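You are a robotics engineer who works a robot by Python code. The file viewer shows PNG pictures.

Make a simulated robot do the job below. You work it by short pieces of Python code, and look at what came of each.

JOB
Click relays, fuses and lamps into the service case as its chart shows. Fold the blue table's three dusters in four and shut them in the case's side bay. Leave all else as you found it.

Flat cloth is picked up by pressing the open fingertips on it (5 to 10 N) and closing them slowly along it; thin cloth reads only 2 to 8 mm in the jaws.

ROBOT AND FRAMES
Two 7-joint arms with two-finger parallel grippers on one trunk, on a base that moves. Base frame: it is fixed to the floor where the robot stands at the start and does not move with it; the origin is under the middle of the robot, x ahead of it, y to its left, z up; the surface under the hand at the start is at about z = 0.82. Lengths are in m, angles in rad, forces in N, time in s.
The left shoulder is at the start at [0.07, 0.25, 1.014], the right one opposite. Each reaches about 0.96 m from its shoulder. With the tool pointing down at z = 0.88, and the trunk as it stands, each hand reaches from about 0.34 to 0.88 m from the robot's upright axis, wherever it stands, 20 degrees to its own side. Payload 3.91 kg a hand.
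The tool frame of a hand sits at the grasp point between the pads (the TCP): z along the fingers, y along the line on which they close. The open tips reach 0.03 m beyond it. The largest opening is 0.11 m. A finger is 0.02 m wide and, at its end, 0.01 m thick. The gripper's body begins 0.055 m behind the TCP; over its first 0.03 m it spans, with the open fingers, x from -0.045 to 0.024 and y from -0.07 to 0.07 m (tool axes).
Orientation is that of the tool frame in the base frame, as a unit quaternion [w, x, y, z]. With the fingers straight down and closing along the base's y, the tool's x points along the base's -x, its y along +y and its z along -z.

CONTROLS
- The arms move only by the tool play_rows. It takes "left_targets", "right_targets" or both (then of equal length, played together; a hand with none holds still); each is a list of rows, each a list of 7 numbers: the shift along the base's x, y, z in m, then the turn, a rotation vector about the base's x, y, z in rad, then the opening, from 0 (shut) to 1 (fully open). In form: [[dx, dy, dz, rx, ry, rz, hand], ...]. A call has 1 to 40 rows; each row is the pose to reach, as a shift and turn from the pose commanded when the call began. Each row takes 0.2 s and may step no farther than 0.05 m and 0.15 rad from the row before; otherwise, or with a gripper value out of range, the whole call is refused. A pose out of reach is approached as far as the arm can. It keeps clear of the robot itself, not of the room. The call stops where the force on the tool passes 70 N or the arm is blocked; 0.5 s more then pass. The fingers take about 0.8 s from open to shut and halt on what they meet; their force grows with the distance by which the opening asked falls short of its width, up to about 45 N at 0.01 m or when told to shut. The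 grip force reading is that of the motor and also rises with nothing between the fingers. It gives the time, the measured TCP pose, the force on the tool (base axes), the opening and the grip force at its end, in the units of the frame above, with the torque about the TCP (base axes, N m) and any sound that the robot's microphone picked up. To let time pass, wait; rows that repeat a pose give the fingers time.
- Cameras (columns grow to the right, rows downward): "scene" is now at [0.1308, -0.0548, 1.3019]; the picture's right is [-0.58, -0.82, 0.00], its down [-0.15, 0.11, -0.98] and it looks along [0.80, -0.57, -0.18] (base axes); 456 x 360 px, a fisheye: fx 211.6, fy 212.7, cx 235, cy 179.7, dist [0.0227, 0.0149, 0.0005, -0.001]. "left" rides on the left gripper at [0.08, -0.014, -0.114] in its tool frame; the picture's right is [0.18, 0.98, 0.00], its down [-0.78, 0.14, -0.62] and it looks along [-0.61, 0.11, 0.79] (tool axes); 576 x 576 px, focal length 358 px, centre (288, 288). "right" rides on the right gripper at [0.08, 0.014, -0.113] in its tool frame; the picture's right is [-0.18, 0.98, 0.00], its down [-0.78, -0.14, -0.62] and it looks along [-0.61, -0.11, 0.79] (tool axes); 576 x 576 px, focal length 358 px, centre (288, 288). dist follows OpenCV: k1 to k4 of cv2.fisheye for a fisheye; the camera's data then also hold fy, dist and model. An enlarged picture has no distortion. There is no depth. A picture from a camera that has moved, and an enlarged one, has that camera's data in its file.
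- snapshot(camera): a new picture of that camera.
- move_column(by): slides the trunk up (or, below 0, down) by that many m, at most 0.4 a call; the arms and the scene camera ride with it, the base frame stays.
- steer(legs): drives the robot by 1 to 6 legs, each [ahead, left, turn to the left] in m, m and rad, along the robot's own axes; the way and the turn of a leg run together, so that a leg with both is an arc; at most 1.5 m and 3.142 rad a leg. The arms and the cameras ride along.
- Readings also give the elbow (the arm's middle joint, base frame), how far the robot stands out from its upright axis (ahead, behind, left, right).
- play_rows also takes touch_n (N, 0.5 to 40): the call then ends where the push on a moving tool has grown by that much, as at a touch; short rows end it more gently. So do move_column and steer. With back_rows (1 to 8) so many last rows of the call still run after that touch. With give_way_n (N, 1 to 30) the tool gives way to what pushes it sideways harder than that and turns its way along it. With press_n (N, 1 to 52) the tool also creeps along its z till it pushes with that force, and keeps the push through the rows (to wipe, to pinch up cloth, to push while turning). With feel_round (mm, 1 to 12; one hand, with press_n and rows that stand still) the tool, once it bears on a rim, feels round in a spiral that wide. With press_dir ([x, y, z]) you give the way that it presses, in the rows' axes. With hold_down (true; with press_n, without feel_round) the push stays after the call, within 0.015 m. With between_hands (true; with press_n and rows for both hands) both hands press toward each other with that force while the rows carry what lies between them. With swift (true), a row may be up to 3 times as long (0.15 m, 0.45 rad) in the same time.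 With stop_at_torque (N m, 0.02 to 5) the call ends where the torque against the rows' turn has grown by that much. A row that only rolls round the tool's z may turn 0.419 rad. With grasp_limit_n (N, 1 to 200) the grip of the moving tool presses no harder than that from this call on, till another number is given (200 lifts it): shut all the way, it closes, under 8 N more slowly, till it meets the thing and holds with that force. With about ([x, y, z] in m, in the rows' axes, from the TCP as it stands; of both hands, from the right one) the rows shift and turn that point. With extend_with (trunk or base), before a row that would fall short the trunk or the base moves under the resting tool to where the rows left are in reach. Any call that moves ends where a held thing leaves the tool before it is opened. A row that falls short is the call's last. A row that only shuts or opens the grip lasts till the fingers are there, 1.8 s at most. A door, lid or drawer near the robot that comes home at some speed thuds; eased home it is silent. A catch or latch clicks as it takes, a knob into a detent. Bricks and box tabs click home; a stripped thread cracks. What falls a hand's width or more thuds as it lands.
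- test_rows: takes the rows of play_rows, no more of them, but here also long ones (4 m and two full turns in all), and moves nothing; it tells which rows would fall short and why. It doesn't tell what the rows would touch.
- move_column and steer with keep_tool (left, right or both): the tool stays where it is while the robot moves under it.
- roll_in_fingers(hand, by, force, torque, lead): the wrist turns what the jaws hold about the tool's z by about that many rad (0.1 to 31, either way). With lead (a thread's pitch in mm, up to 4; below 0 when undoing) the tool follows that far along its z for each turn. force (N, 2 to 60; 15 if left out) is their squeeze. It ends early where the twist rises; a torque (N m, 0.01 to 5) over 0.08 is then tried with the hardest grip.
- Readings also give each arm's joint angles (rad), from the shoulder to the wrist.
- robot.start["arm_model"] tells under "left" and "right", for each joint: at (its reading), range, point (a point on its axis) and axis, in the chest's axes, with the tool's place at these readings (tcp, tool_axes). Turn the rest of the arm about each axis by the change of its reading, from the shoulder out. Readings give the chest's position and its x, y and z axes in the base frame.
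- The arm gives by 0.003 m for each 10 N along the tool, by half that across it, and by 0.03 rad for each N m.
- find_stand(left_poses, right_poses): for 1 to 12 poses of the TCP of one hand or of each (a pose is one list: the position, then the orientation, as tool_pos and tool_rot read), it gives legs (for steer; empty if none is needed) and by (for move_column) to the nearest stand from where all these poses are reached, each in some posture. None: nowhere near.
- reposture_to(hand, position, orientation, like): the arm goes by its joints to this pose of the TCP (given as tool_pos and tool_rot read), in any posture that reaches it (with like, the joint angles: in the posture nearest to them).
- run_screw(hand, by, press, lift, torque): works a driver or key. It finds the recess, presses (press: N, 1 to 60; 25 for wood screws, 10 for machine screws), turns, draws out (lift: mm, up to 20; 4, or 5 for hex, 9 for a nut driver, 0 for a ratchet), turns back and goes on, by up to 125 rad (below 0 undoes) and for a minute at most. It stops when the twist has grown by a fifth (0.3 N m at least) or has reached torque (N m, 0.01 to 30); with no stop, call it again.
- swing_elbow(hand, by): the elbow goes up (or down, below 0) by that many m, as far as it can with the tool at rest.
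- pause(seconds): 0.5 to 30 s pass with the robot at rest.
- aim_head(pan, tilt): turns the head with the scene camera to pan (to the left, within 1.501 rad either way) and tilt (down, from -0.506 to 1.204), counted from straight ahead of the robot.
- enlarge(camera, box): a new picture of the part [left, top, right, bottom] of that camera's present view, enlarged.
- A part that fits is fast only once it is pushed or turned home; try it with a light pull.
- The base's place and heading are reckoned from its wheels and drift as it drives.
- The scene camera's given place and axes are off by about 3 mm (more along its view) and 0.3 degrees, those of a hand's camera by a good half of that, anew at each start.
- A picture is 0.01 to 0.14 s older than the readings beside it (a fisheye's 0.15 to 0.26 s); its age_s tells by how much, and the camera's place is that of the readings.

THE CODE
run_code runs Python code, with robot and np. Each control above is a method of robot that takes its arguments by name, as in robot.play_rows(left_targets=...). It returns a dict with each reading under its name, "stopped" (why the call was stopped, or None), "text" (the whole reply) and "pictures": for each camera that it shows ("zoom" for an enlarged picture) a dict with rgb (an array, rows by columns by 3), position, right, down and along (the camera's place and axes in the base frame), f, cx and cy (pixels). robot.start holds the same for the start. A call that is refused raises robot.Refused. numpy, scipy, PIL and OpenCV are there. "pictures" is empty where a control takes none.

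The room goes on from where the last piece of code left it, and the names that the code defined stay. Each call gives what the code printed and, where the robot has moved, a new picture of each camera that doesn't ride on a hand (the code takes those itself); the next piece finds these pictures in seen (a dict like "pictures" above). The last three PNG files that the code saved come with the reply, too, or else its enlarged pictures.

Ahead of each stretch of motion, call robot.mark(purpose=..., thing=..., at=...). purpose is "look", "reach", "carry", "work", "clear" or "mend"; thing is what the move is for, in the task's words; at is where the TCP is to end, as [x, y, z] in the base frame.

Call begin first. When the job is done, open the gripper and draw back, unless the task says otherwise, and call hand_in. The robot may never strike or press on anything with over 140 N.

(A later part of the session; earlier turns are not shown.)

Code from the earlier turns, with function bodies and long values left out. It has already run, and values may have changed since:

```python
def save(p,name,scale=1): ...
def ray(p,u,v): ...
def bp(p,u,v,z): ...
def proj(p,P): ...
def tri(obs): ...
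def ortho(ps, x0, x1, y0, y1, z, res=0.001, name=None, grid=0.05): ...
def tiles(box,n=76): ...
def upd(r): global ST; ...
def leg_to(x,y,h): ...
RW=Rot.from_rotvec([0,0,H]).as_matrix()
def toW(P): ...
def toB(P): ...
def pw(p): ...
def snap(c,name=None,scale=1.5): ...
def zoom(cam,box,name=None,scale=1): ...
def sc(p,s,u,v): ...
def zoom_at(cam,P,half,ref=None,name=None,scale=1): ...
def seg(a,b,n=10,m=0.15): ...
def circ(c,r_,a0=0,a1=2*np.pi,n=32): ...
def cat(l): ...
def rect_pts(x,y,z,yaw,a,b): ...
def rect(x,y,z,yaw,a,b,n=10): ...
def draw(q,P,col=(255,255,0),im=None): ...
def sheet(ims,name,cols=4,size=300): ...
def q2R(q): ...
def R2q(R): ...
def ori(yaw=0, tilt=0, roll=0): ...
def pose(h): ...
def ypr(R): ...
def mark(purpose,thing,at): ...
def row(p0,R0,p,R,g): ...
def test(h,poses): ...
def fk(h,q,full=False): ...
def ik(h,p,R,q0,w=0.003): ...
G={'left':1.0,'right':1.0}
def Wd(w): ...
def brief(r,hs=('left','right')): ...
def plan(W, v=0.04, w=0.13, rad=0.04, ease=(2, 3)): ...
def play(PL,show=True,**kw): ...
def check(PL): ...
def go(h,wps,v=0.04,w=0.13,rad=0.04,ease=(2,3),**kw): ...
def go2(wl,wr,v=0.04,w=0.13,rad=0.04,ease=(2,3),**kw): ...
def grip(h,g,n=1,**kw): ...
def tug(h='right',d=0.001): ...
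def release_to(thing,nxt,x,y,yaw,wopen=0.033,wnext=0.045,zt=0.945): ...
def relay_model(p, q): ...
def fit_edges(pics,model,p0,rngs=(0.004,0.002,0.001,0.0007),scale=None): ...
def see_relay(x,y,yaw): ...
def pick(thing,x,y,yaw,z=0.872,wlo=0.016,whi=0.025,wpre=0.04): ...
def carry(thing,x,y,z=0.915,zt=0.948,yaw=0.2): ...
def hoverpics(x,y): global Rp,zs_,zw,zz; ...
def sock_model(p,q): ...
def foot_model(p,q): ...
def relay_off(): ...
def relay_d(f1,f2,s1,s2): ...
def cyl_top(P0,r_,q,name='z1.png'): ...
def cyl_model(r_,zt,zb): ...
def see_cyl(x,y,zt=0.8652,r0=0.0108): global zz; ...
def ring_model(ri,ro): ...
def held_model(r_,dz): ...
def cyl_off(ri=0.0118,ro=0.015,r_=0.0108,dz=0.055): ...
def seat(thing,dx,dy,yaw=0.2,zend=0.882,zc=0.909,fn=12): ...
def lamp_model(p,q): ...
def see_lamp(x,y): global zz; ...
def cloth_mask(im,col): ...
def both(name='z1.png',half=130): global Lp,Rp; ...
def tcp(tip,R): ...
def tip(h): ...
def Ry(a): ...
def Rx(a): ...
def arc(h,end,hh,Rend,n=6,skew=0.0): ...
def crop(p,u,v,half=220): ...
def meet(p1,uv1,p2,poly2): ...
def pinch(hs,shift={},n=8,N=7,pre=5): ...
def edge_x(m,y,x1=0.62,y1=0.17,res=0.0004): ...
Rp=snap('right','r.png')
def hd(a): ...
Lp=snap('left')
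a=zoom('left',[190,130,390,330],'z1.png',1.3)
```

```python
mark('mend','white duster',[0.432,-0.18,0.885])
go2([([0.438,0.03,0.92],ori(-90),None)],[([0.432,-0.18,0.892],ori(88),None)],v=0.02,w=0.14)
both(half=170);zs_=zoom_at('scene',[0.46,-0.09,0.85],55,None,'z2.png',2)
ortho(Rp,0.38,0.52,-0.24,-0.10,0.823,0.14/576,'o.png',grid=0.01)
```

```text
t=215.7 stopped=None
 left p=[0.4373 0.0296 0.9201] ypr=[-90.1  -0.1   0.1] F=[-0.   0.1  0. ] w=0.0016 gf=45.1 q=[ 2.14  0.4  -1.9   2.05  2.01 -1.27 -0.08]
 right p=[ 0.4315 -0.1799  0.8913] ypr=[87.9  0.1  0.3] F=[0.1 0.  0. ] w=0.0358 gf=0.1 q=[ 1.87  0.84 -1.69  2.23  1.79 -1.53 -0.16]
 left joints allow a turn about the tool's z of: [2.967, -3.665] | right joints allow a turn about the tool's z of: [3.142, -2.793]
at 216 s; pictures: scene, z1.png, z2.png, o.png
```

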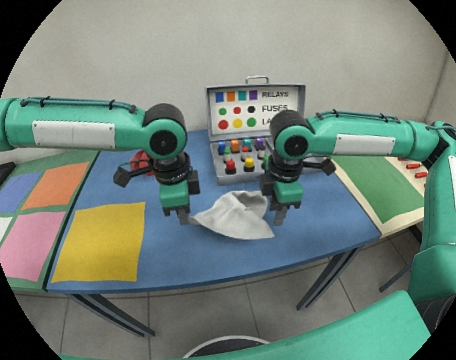

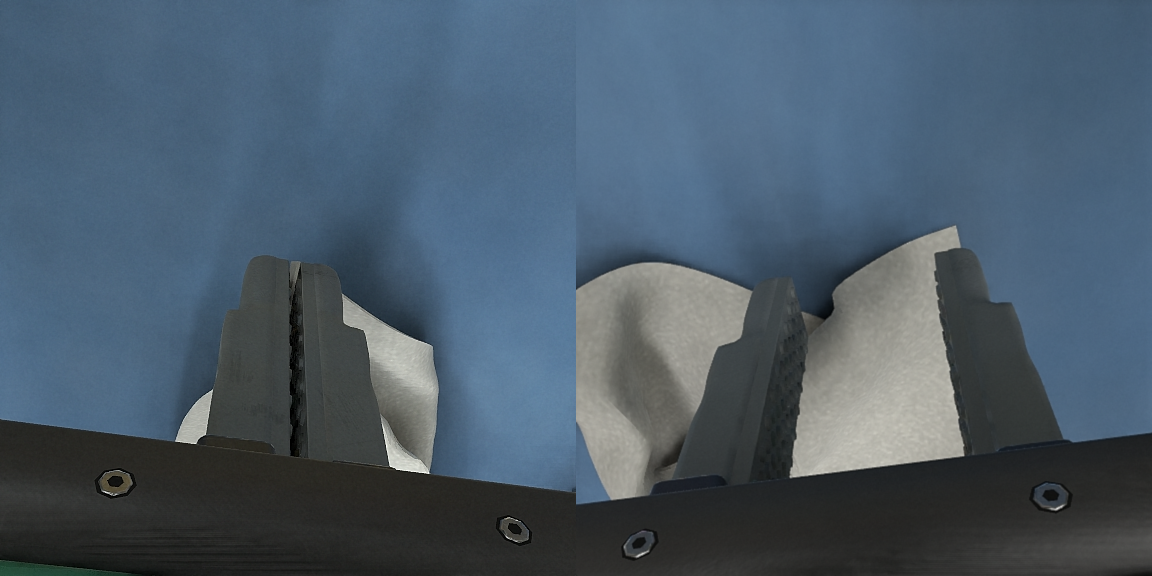

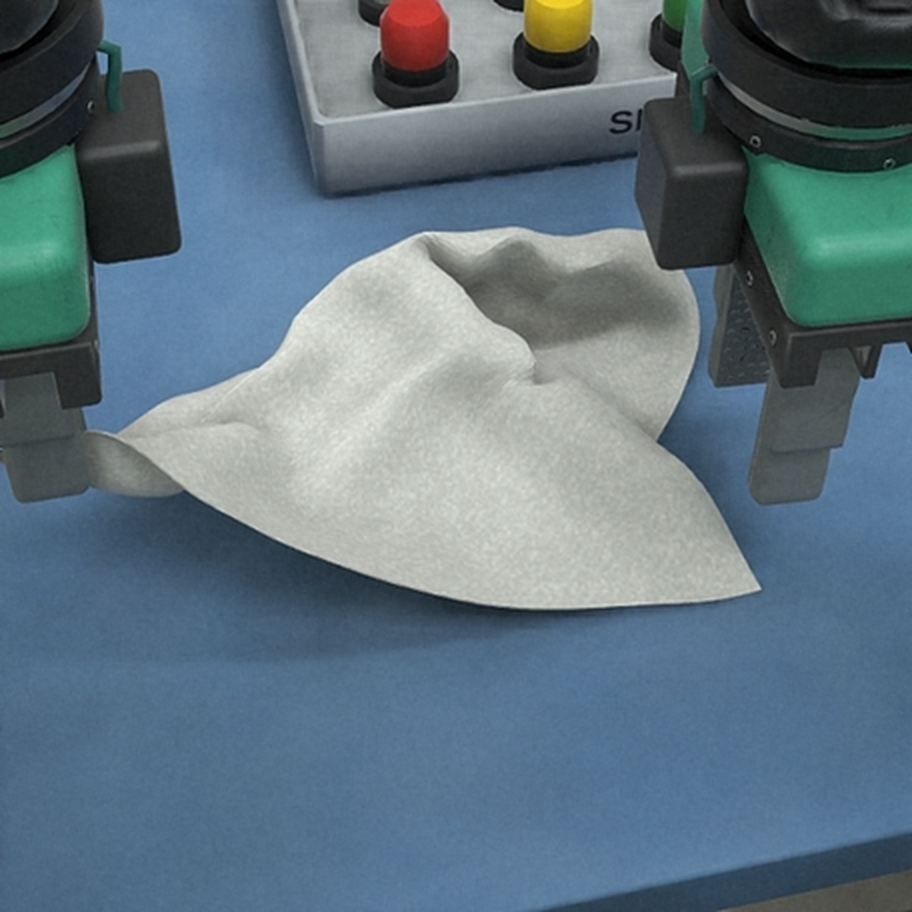

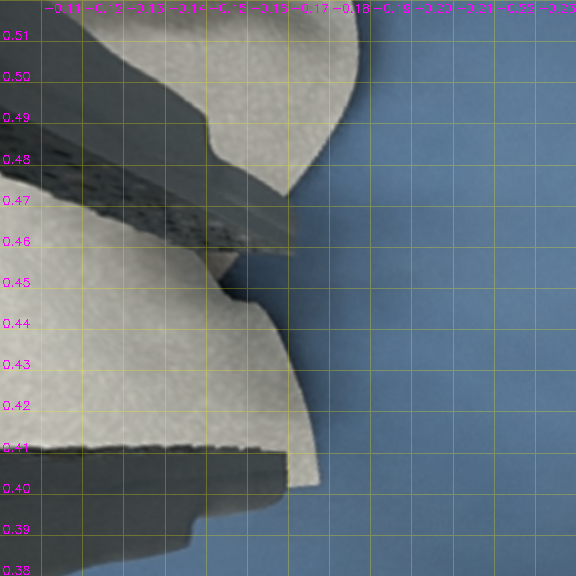

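```python
A_,e=tri([crop(Rp,380,225,170),sc(zs_,2,762,589)]);print(A_,e)
A_=bp(*crop(Rp,380,225,170),max(0.821,A_[2]));print(A_)
c=[A_[0]+0.011,A_[1]+0.016]
go('right',[([c[0],c[1],0.885],ori(90),None),([c[0],c[1],0.854],None,None)],v=0.015,rad=0.01,ease=(1,1),show=False)
r=pinch(['right'],{'right':0.016*hd(0)},N=5,n=7,pre=4)
a=zoom('right',[190,130,390,330],'z1.png',1.3);zs_=zoom_at('scene',[0.46,-0.09,0.85],55,None,'z2.png',2)
```

```text
[ 0.4029 -0.1754  0.8207] [[-1.5, 2.0], [1.7, 1.4]]
[ 0.402  -0.1765  0.821 ]
t=219.8 stopped=None
 right p=[ 0.4285 -0.1606  0.8512] ypr=[89.9  0.3  0. ] F=[-3.7 -0.7  5.8] w=0.0082 gf=13.4 q=[ 1.8   0.79 -1.74  2.24  1.7  -1.47 -0.14]
 right joints allow a turn about the tool's z of: [3.142, -2.793]
at 220 s; pictures: scene, z1.png, z2.png
```

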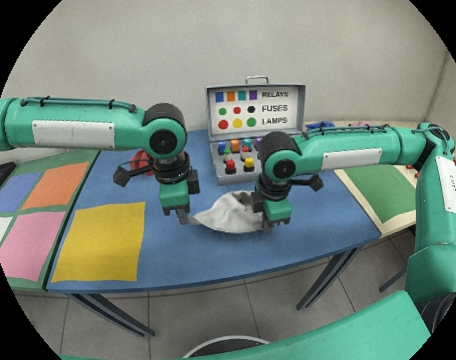

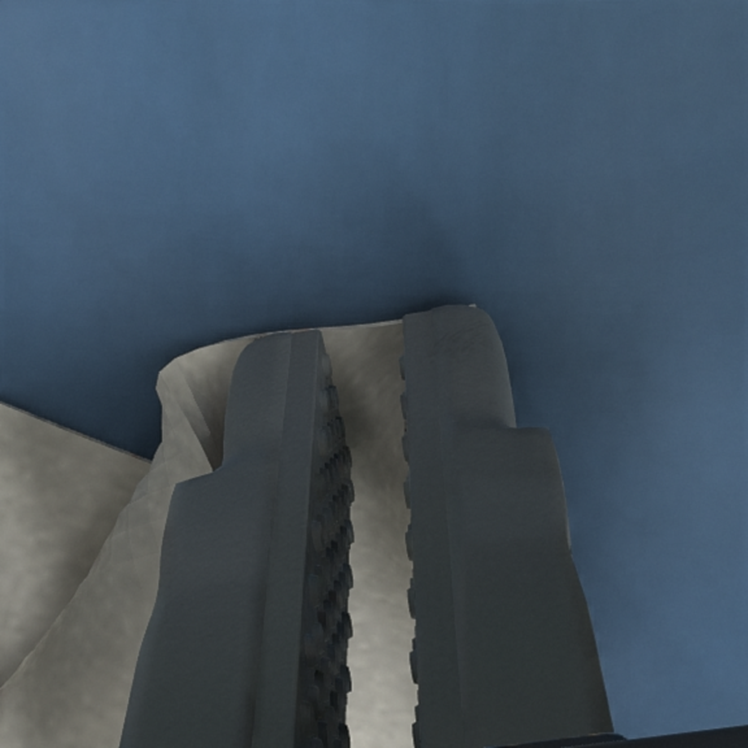

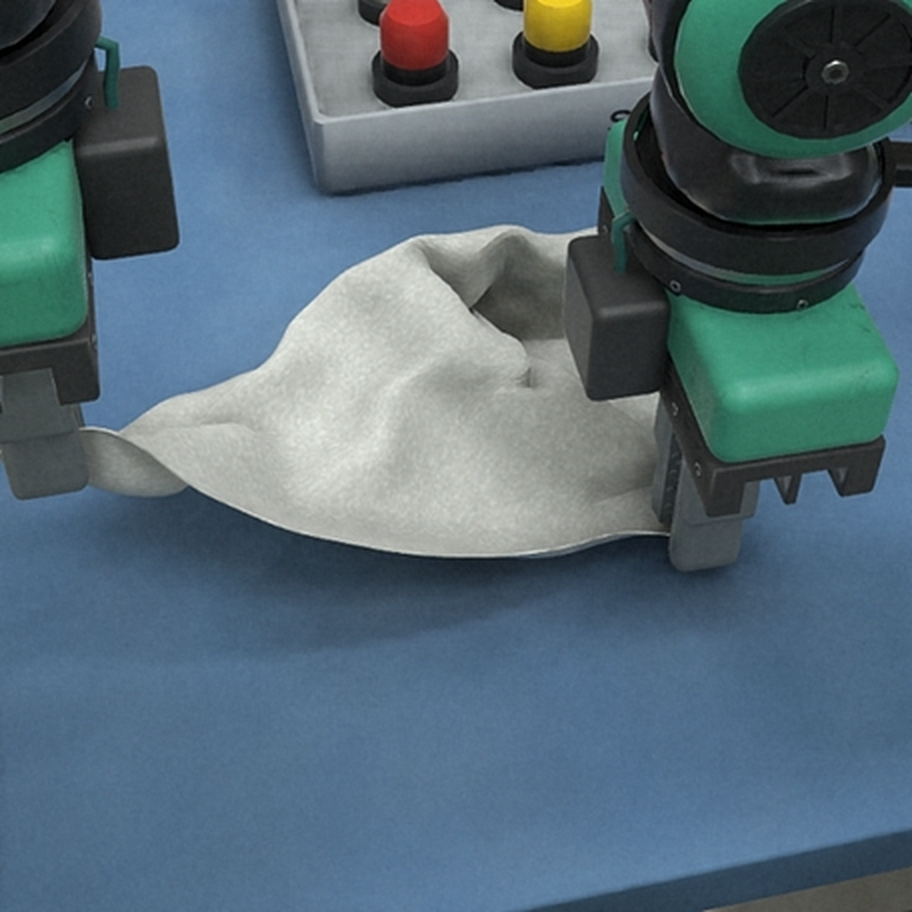

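```python
p,R=pose('right')
mark('mend','white duster',[0.44,-0.162,0.885])
go('right',[(p+[0,0,0.018],None,Wd(0.01)),([0.442,-0.162,0.888],None,Wd(0.048))],v=0.015,rad=0.006,ease=(1,1))
Rp=snap('right');a=zoom('right',[170,90,410,330],'z1.png',1.3);zs_=zoom_at('scene',[0.44,-0.12,0.84],30,None,'z2.png',2)
ortho(Rp,0.38,0.52,-0.24,-0.10,0.823,0.14/576,'o.png',grid=0.01)
```

```text
t=221.2 stopped=None
 right p=[ 0.4431 -0.1626  0.8864] ypr=[89.8  0.2  0. ] F=[0.2 0.1 0. ] w=0.0478 gf=0.0 q=[ 1.85  0.79 -1.69  2.2   1.78 -1.52 -0.18]
 right joints allow a turn about the tool's z of: [3.491, -2.793]
at 221 s; pictures: scene, z1.png, z2.png, o.png
```

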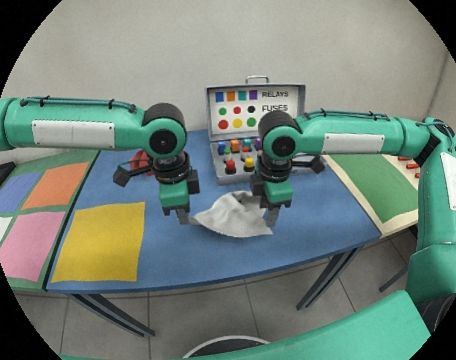

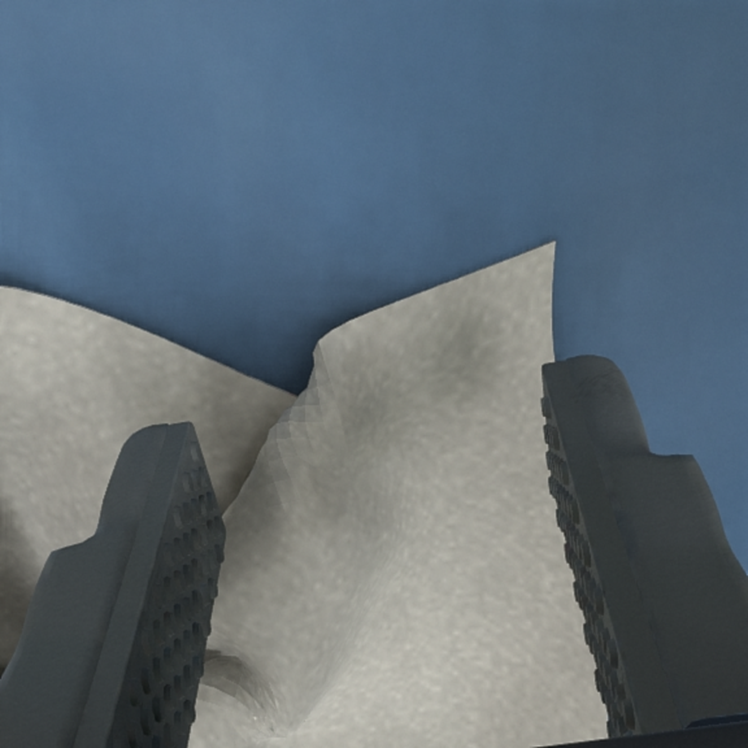

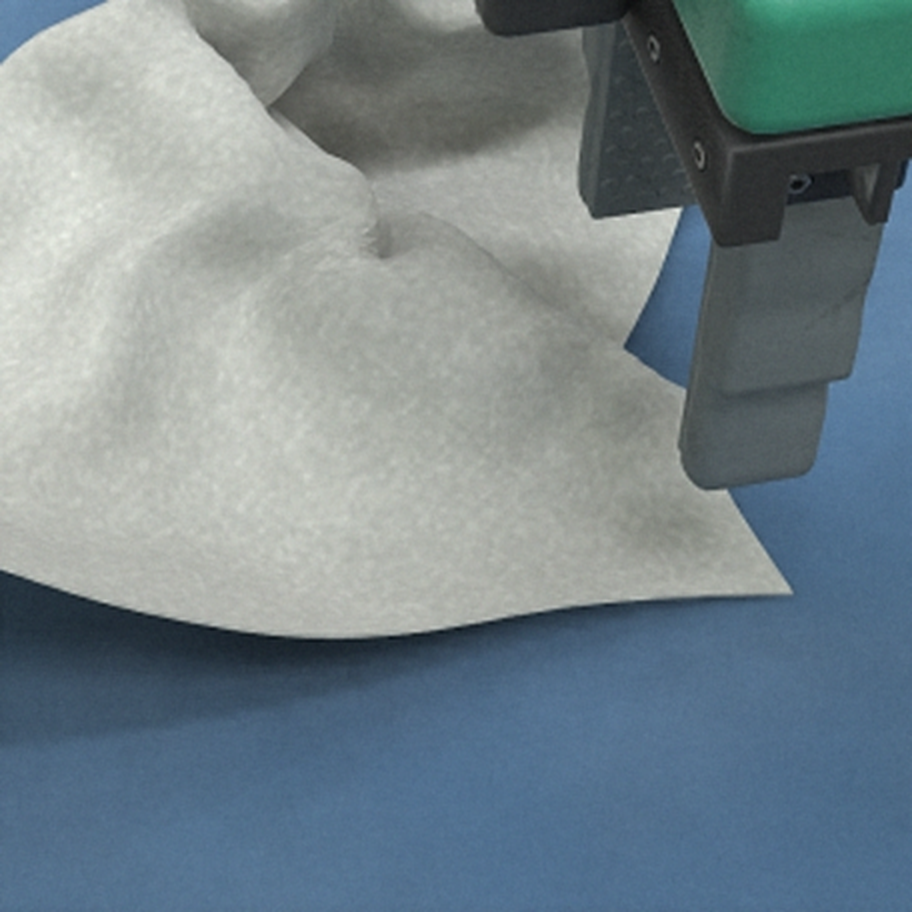

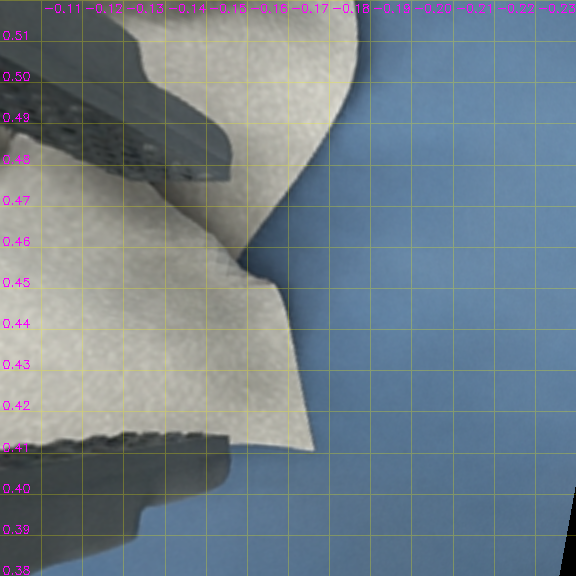

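```python
print(tri([sc(a,1.3,555,241),sc(zs_,2,793,594)]))
poly=np.array([(793,594),(700,596),(620,601),(540,611),(460,627),(380,637),(320,638),(240,633),(150,614),(70,592),(0,570)])/2
for uv in[(553,300),(554,355),(575,520),(590,640),(606,730)]: print(meet(a,np.array(uv)/1.3,zs_,poly))
```

```text
(array([ 0.4109, -0.174 ,  0.8199]), [[-3.6, 5.2], [3.4, 2.3]])
(array([ 0.4114, -0.1662,  0.8224]), np.float64(0.40123036577717125))
(array([ 0.4121, -0.1571,  0.8237]), np.float64(0.4104877096574279))
(array([ 0.4113, -0.1267,  0.8288]), np.float64(0.017731746506518223))
(array([ 0.4105, -0.0998,  0.831 ]), np.float64(0.2635010426826551))
(array([ 0.4096, -0.0823,  0.8384]), np.float64(0.17133878271729808))
at 221 s; pictures: none, as the robot has not moved
```

```python
mark('mend','white duster',[0.424,-0.141,0.852])
go('right',[([0.424,-0.141,0.882],ori(0),None),([0.424,-0.141,0.854],None,None)],v=0.015,w=0.145,rad=0.008,ease=(1,1),show=False)
r=pinch(['right'],{'right':[0,0.018,0]},N=7,n=8,pre=4)
a=zoom('right',[190,130,390,330],'z1.png',1.3);zs_=zoom_at('scene',[0.46,-0.09,0.85],55,None,'z2.png',2)
```

```text
t=227.2 stopped=None
 right p=[ 0.4234 -0.1234  0.8501] ypr=[ 0.  -0.1 -0.6] F=[-0.3 -4.7  6.5] w=0.0019 gf=45.0 q=[ 1.87  0.66 -1.81  2.22  1.73 -1.4   1.52]
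 right joints allow a turn about the tool's z of: [1.745, -4.538]
at 227 s; pictures: scene, z1.png, z2.png
```

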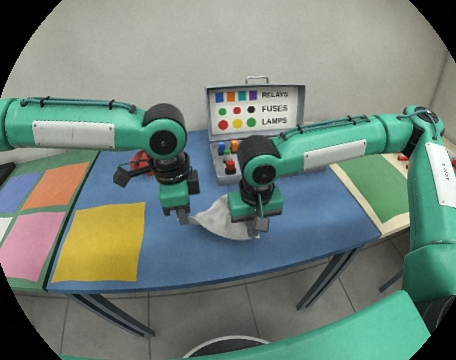

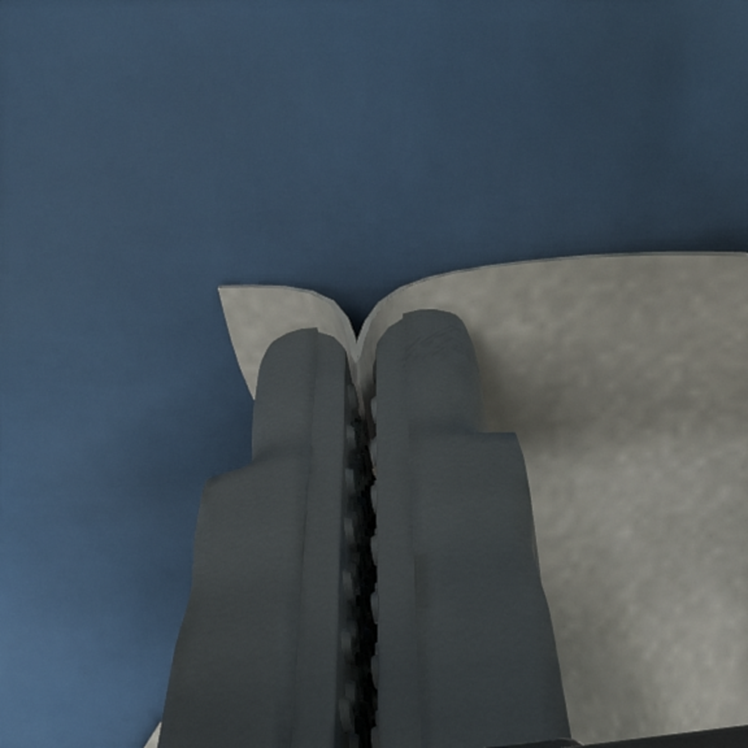

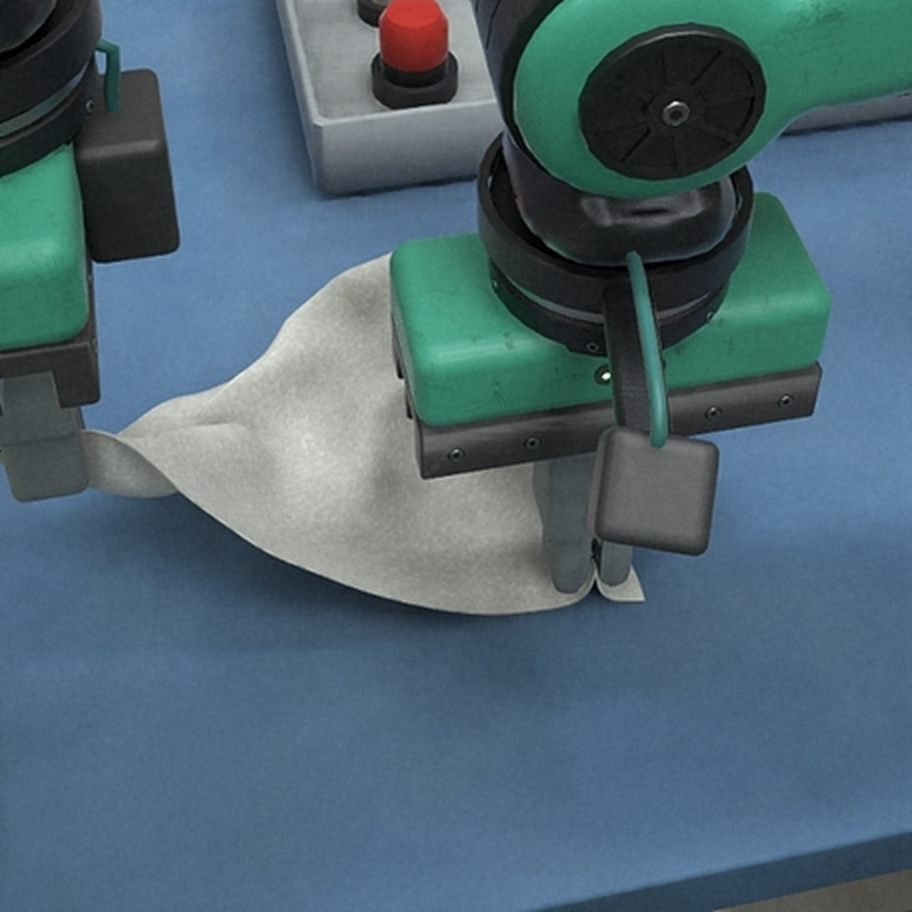

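```python
mark('mend','white duster',[0.43,-0.19,1.125])
go2([([0.44,0.02,0.96],None,None),([0.43,-0.013,1.135],ori(-90),None)],[([0.44,-0.15,0.945],None,None),([0.425,-0.19,1.135],ori(0),None)],v=0.03,rad=0.03)
zs_=zoom('scene',[140,70,360,290],'z2.png',2);both(half=220)
```

```text
t=230.2 stopped=None
 left p=[ 0.4299 -0.0135  1.1349] ypr=[-90.1  -0.2   0.1] F=[0.1 0.  0. ] w=0.0016 gf=44.8 q=[ 2.37  0.3  -1.67  1.69  2.34 -1.63 -0.2 ]
 right p=[ 0.4256 -0.1894  1.1328] ypr=[ 0.1 -0.1  0.2] F=[ 0.1 -0.1  0.1] w=0.0019 gf=45.0 q=[ 2.27  0.77 -1.54  1.92  2.24 -1.86  1.25]
 left joints allow a turn about the tool's z of: [2.967, -3.665] | right joints allow a turn about the tool's z of: [2.269, -4.363]
at 231 s; pictures: scene, z2.png, z1.png
```

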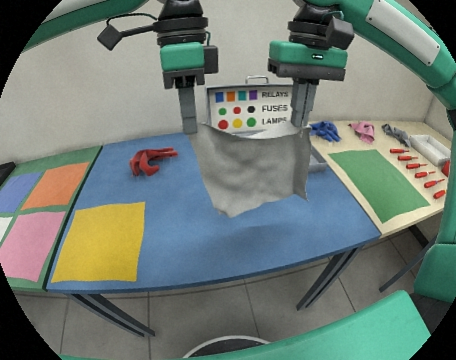

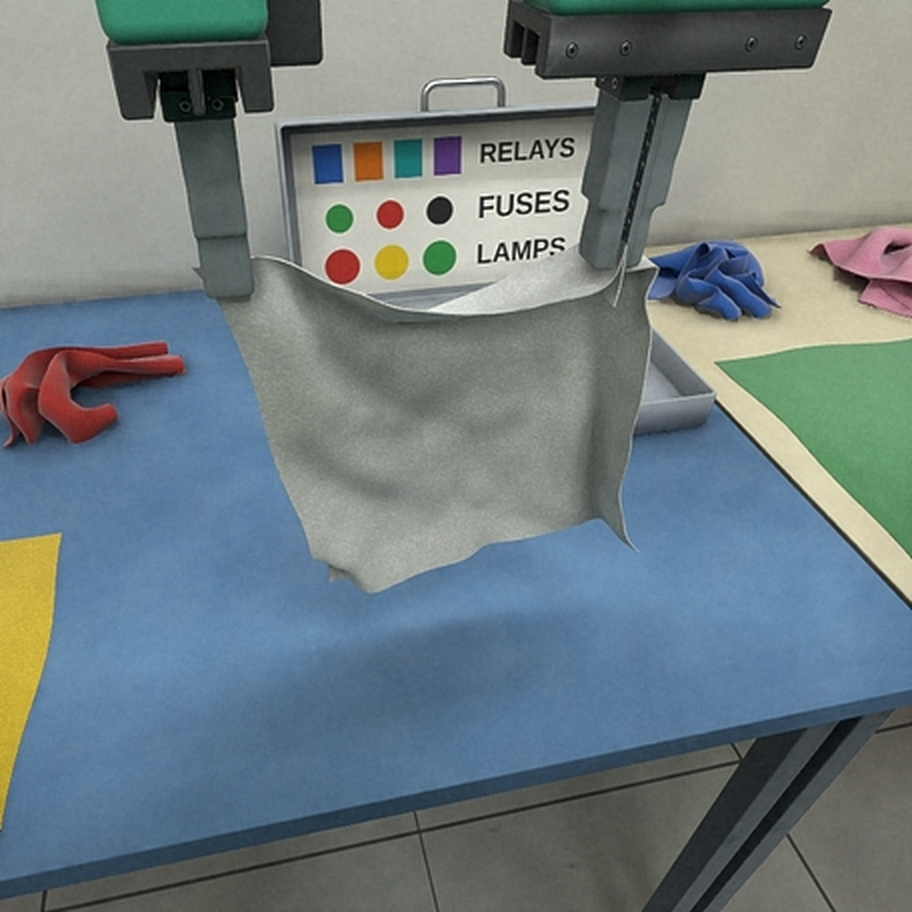

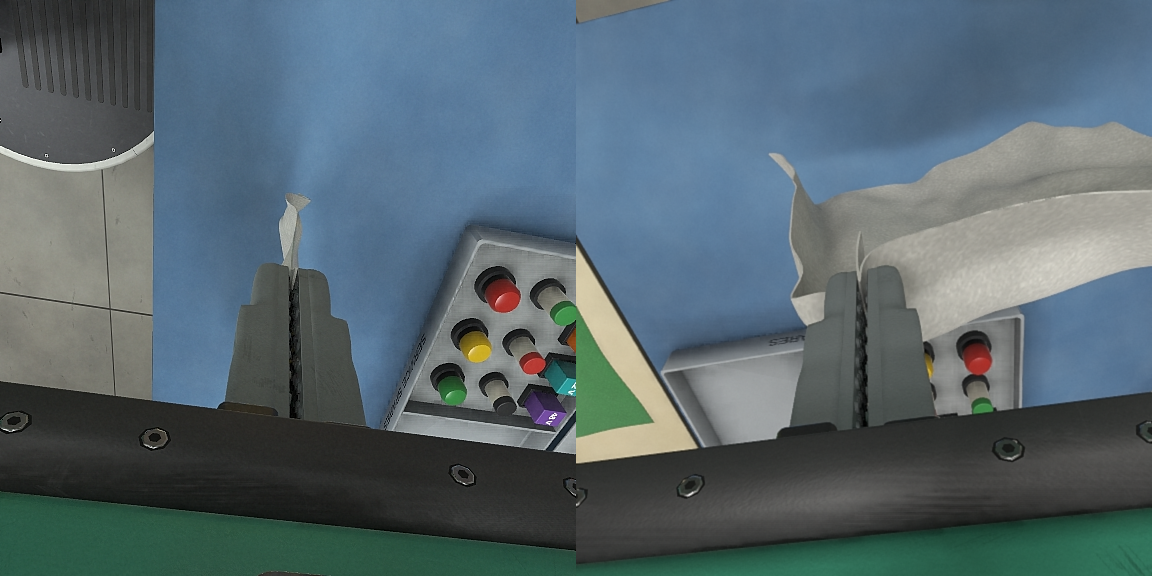

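```python
mark('work','white duster',[0.555,-0.196,0.955])
go2([([0.44,-0.011,1.075],None,None),([0.50,-0.011,1.012],None,None),([0.565,-0.011,0.955],None,None)],
    [([0.425,-0.196,1.078],None,None),([0.485,-0.196,1.015],None,None),([0.55,-0.196,0.958],None,None)],v=0.02,rad=0.02)
zs_=zoom('scene',[170,130,330,270],'z2.png',2);both(half=220)
ortho(zs_,0.36,0.62,-0.30,0.06,0.821,0.0004,'o.png',grid=0.02)
```

```text
t=234.3 stopped=None
 left p=[ 0.5647 -0.0109  0.9549] ypr=[-90.2  -0.    0.2] F=[-0.2 -0.9  0.2] w=0.0016 gf=44.7 q=[ 2.08  0.25 -1.88  1.58  2.06 -1.41 -0.36]
 right p=[ 0.5497 -0.1954  0.9577] ypr=[0.  0.1 0.4] F=[ 0.1  0.8 -0.1] w=0.0019 gf=44.8 q=[ 1.96  0.75 -1.72  1.84  1.88 -1.61  1.07]
 left joints allow a turn about the tool's z of: [2.618, -3.84] | right joints allow a turn about the tool's z of: [2.269, -4.014]
at 235 s; pictures: scene, z2.png, z1.png, o.png
```

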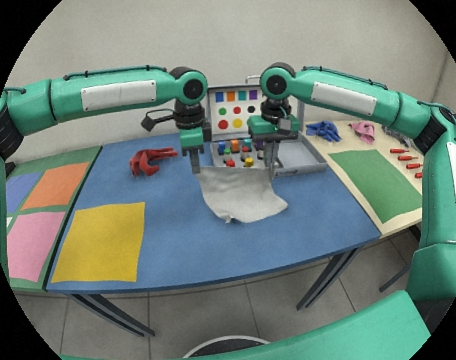

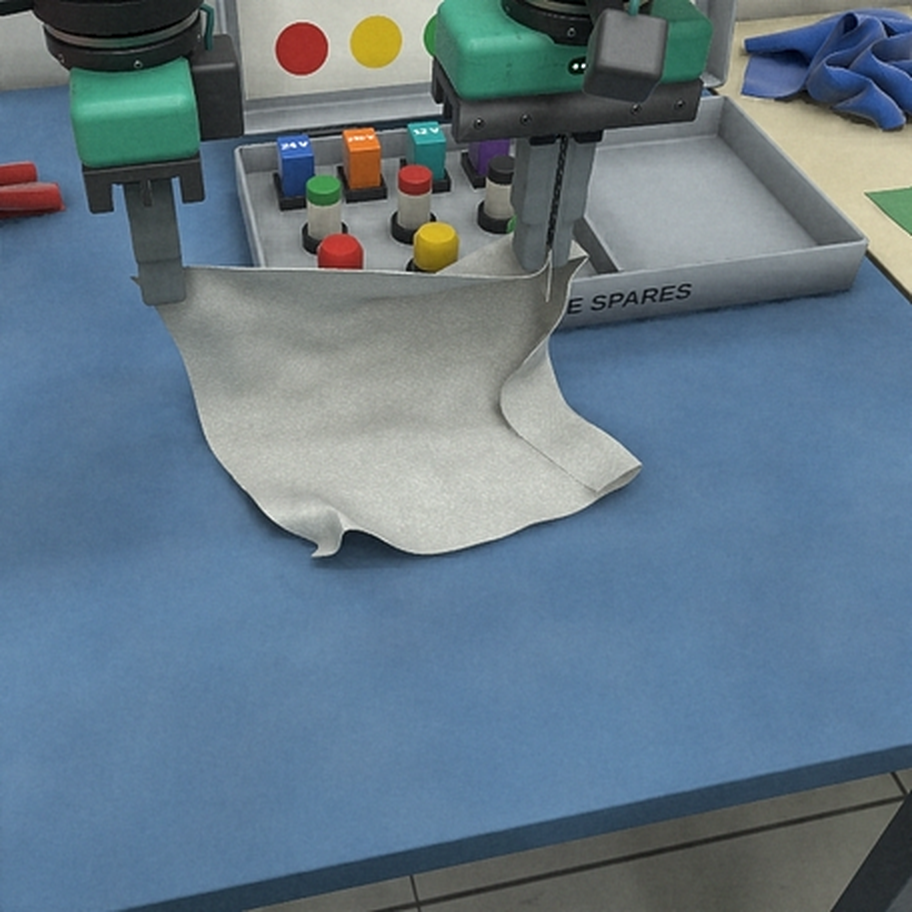

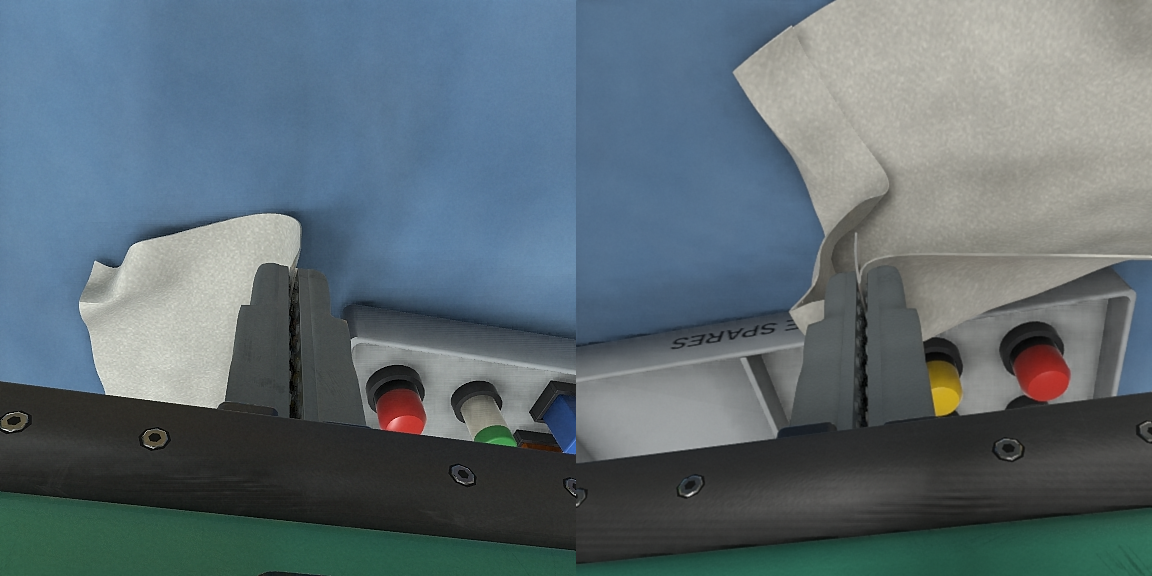

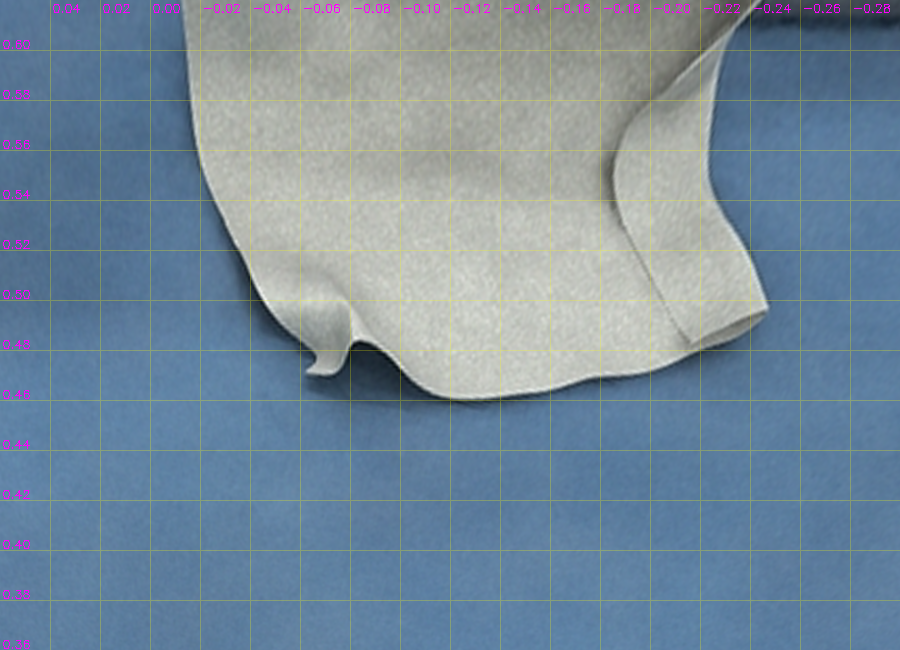

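```python
a=zoom_at('left',[0.485,-0.065,0.828],45,Lp);b=zoom_at('scene',[0.485,-0.07,0.828],14)
c=zoom('right',[180,100,400,320]);d=zoom_at('scene',[0.55,-0.19,0.90],25)
sheet([a['rgb'],b['rgb'],c['rgb'],d['rgb']],'z1.png',2,560)
```

```text
at 235 s; pictures: z1.png
```

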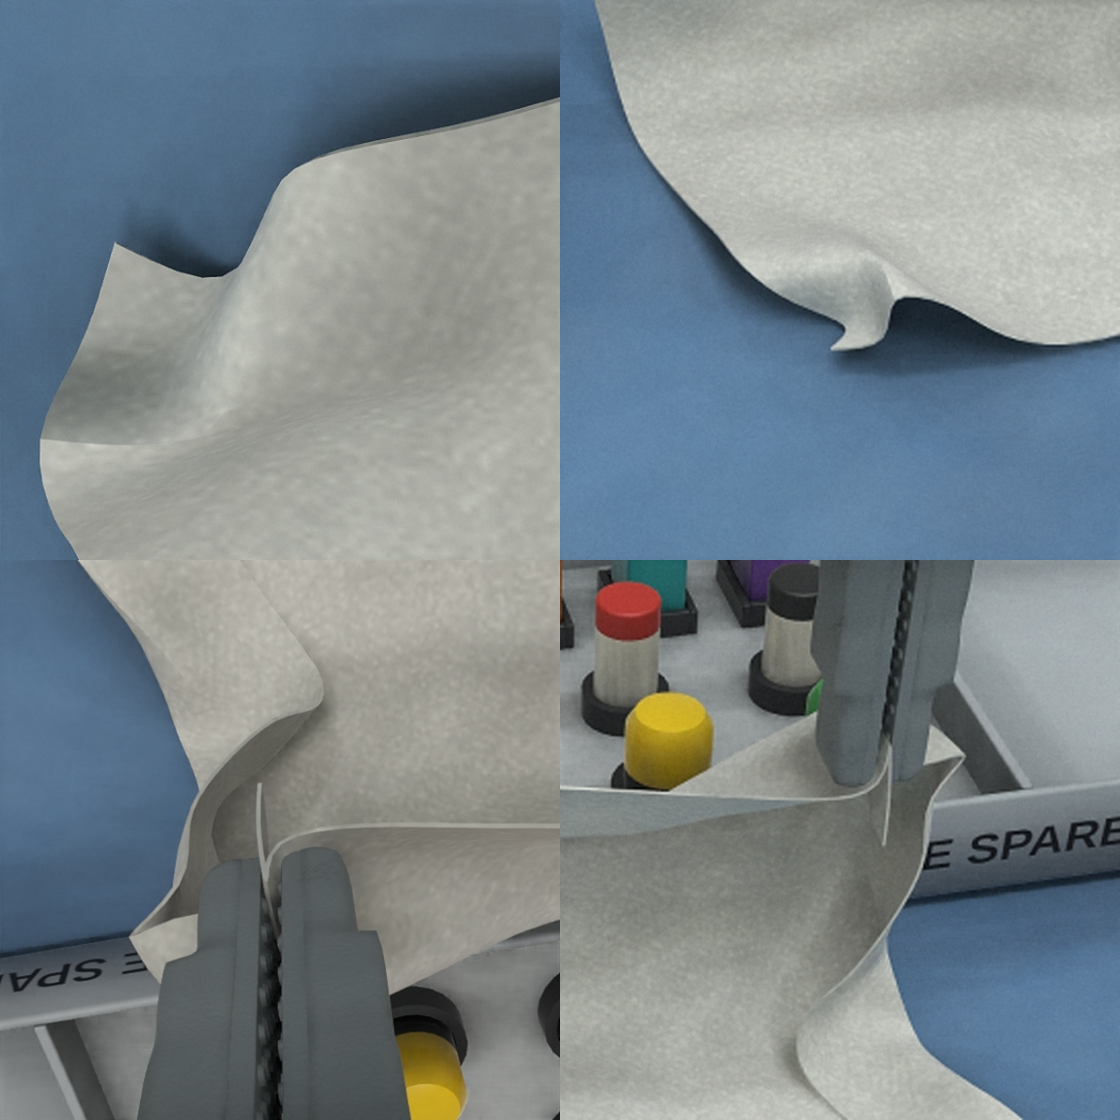

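```python
def unpinch(h,w,shift=(0,0,0),N=4,n=7,pre=3):
    g1=Wd(w);s=RW@np.array(shift,float)
    rows=[[0,0,0,0,0,0,0]]*pre+[[*(s*(i+1)/n),0,0,0,Wd(0.004)+(g1-Wd(0.004))*(i+1)/n] for i in range(n)]+[[*s,0,0,0,g1]]
    r=upd(robot.play_rows(**{h+'_targets':[[float(x) for x in r_] for r_ in rows]},press_n=N));G[h]=g1;brief(r,[h]);return r
mark('mend','white duster',[0.385,-0.19,0.854])
go2([([0.48,-0.011,0.935],None,None),([0.40,-0.013,0.885],None,None)],[([0.465,-0.194,0.925],None,None),([0.385,-0.19,0.855],None,None)],v=0.022,rad=0.03)
unpinch('right',0.046,[0,-0.021,0])
go('right',[([0.388,-0.211,0.885],None,None),([0.405,-0.215,0.89],ori(90),Wd(0.046))],v=0.02,w=0.145,rad=0.005,ease=(1,1))
Rp=snap('right');zs_=zoom_at('scene',[0.45,-0.12,0.83],55,None,'z2.png',2);save(Rp,'r.png')
ortho(Rp,0.34,0.50,-0.29,-0.13,0.822,0.16/576,'o.png',grid=0.01)
```

```text
t=237.6 stopped=None
 left p=[ 0.4009 -0.013   0.8849] ypr=[-90.1  -0.1   0.1] F=[-0.2  0.1 -0.1] w=0.0016 gf=45.1 q=[ 2.12  0.26 -1.9   2.08  1.97 -1.18  0.08]
 right p=[ 0.3844 -0.1901  0.8551] ypr=[0.  0.1 0.4] F=[0.7 0.4 0.7] w=0.0019 gf=45.1 q=[ 1.87  0.9  -1.78  2.39  1.72 -1.45  1.46]
 left joints allow a turn about the tool's z of: [3.142, -3.665] | right joints allow a turn about the tool's z of: [1.571, -4.363]
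t=240.2 stopped=None
 right p=[ 0.3845 -0.2105  0.8499] ypr=[0.1 0.3 0.6] F=[-0.2  1.6  3.1] w=0.0458 gf=0.9 q=[ 1.86  0.97 -1.79  2.4   1.7  -1.46  1.4 ]
 right joints allow a turn about the tool's z of: [1.571, -4.363]
t=243.6 stopped=None
 right p=[ 0.4051 -0.2161  0.8886] ypr=[89.9  0.  -0.3] F=[-0.1 -0.1  0.3] w=0.0457 gf=0.0 q=[ 1.85  0.97 -1.65  2.33  1.77 -1.57 -0.22]
 right joints allow a turn about the tool's z of: [3.316, -2.793]
at 244 s; pictures: scene, z2.png, r.png, o.png
```

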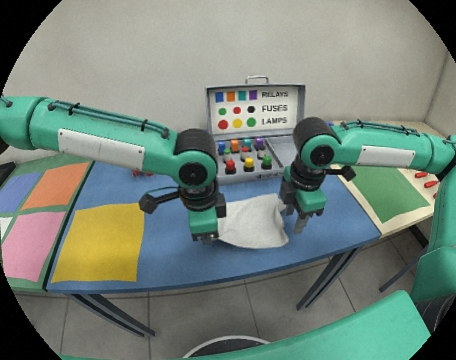

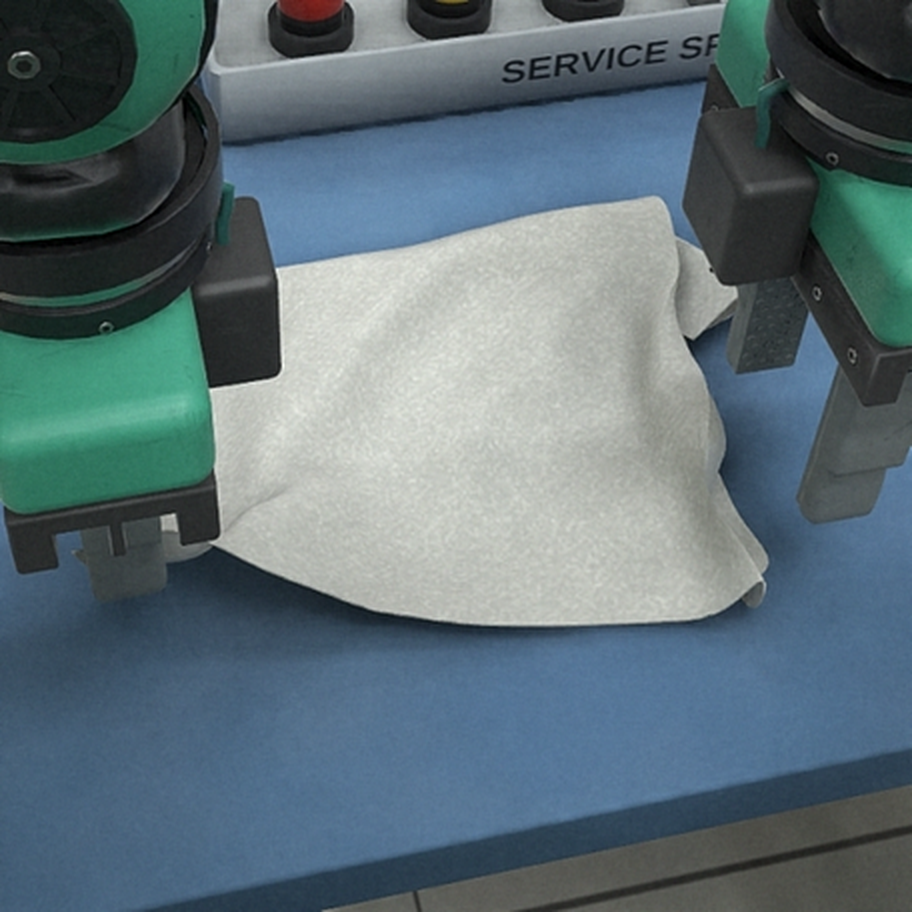

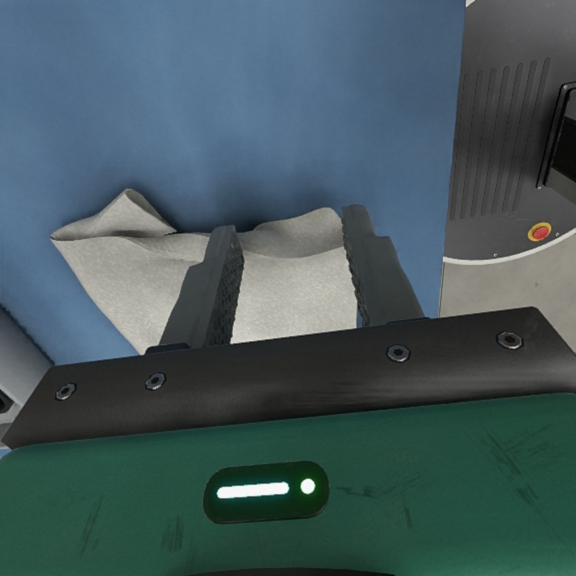

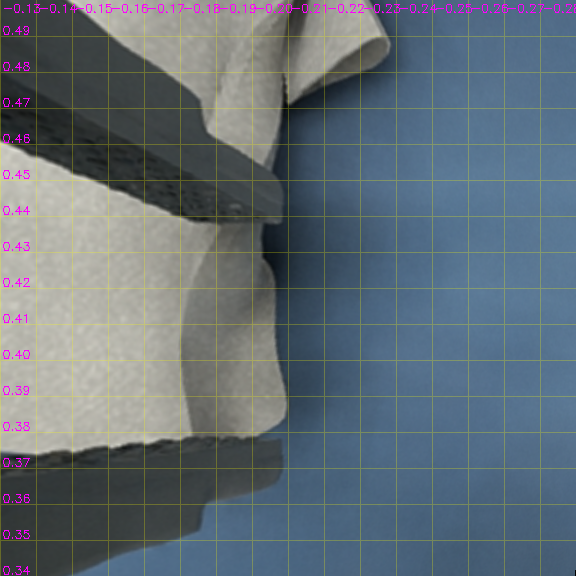

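```python
Rh=Rx(70)*ori(90);print(Rh.apply([0,0,1]),Rh.apply([1,0,0]))
mark('mend','white duster',tcp([0.43,-0.20,0.96],Rh))
go2([([0.42,-0.005,1.0],None,None),([0.43,0.02,1.20],None,None)],[(tcp([0.42,-0.23,0.92],Rx(30)*ori(90)),Rx(30)*ori(90),None),(tcp([0.43,-0.19,0.965],Rh),Rh,Wd(0.06))],v=0.03,rad=0.03)
Rp=snap('right','r.png');zs_=zoom('scene',[120,50,340,270],'z2.png',2);Lp=snap('left','l.png',1)
```

```text
[ 0.      0.9397 -0.342 ] [-0.     -0.342  -0.9397]
t=246.8 stopped=None
 left p=[0.4296 0.0194 1.2001] ypr=[-90.1  -0.2   0.1] F=[-0.   0.1 -0.2] w=0.0016 gf=45.3 q=[ 2.43  0.35 -1.63  1.59  2.38 -1.78 -0.26]
 right p=[ 0.4299 -0.2176  0.9752] ypr=[90.  69.9 -0.1] F=[ 0.3  0.1 -0.1] w=0.0598 gf=0.1 q=[ 1.55  1.4  -1.46  2.2   2.65 -0.87 -1.15]
 left joints allow a turn about the tool's z of: [2.793, -3.665] | right joints allow a turn about the tool's z of: [4.363, -1.92]
at 248 s; pictures: scene, r.png, z2.png, l.png
```

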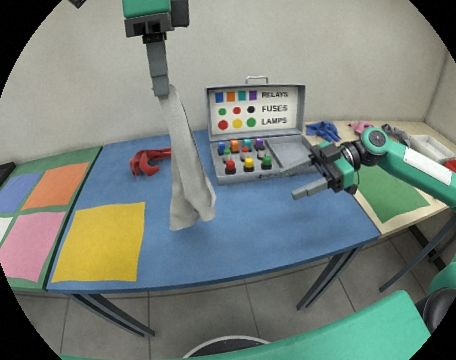

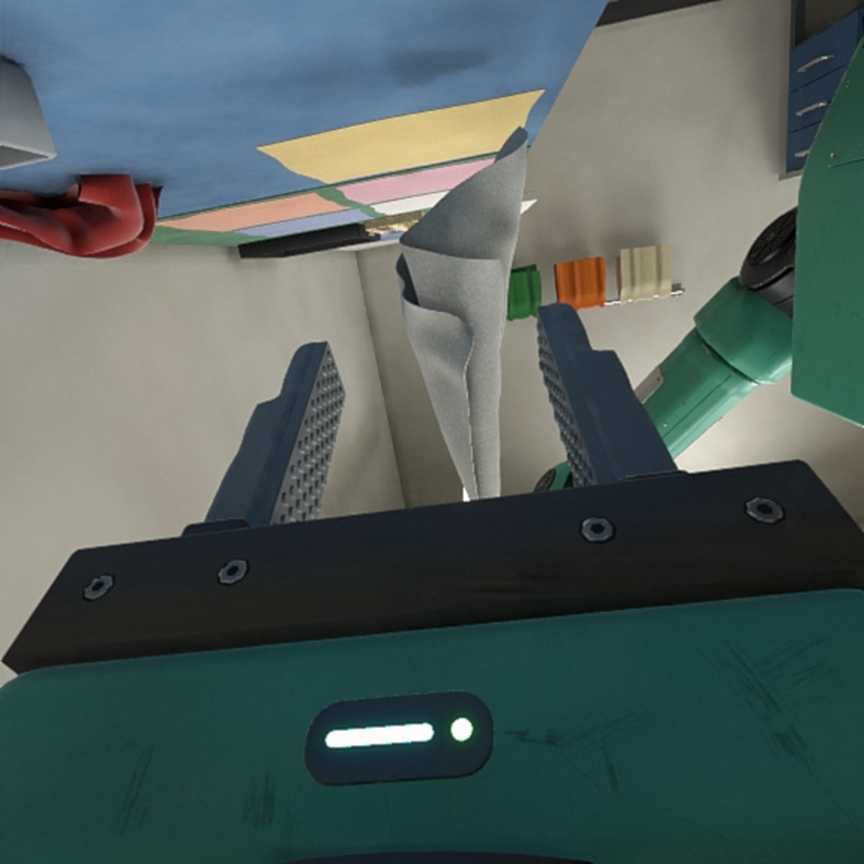

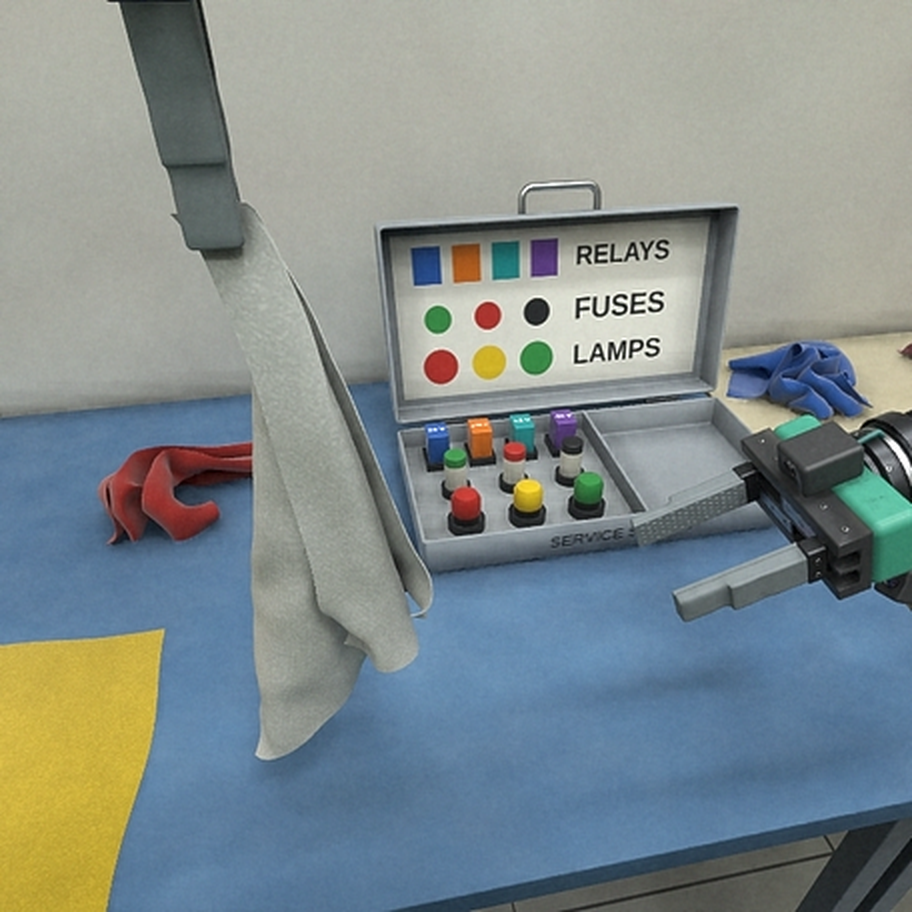

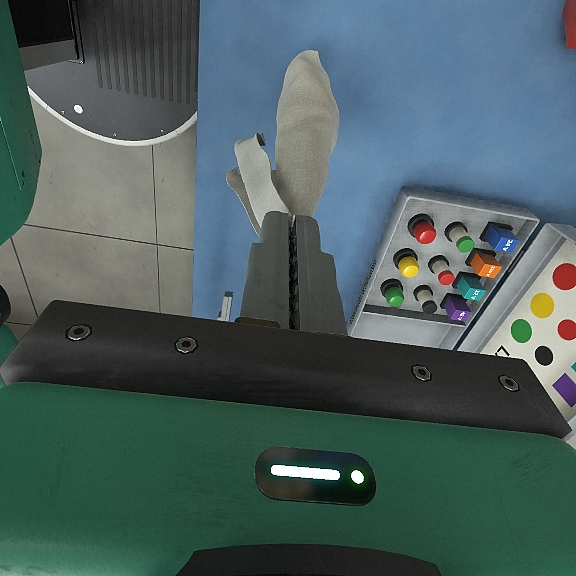

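```python
za=zoom('right',[190,70,450,330],'z1.png',1.6);zb=zoom('scene',[160,150,240,235],'z2.png',2);zc=zoom('left',[190,40,390,240],'z3.png',1.3)
```

```text
at 251 s; pictures: z1.png, z2.png, z3.png
```

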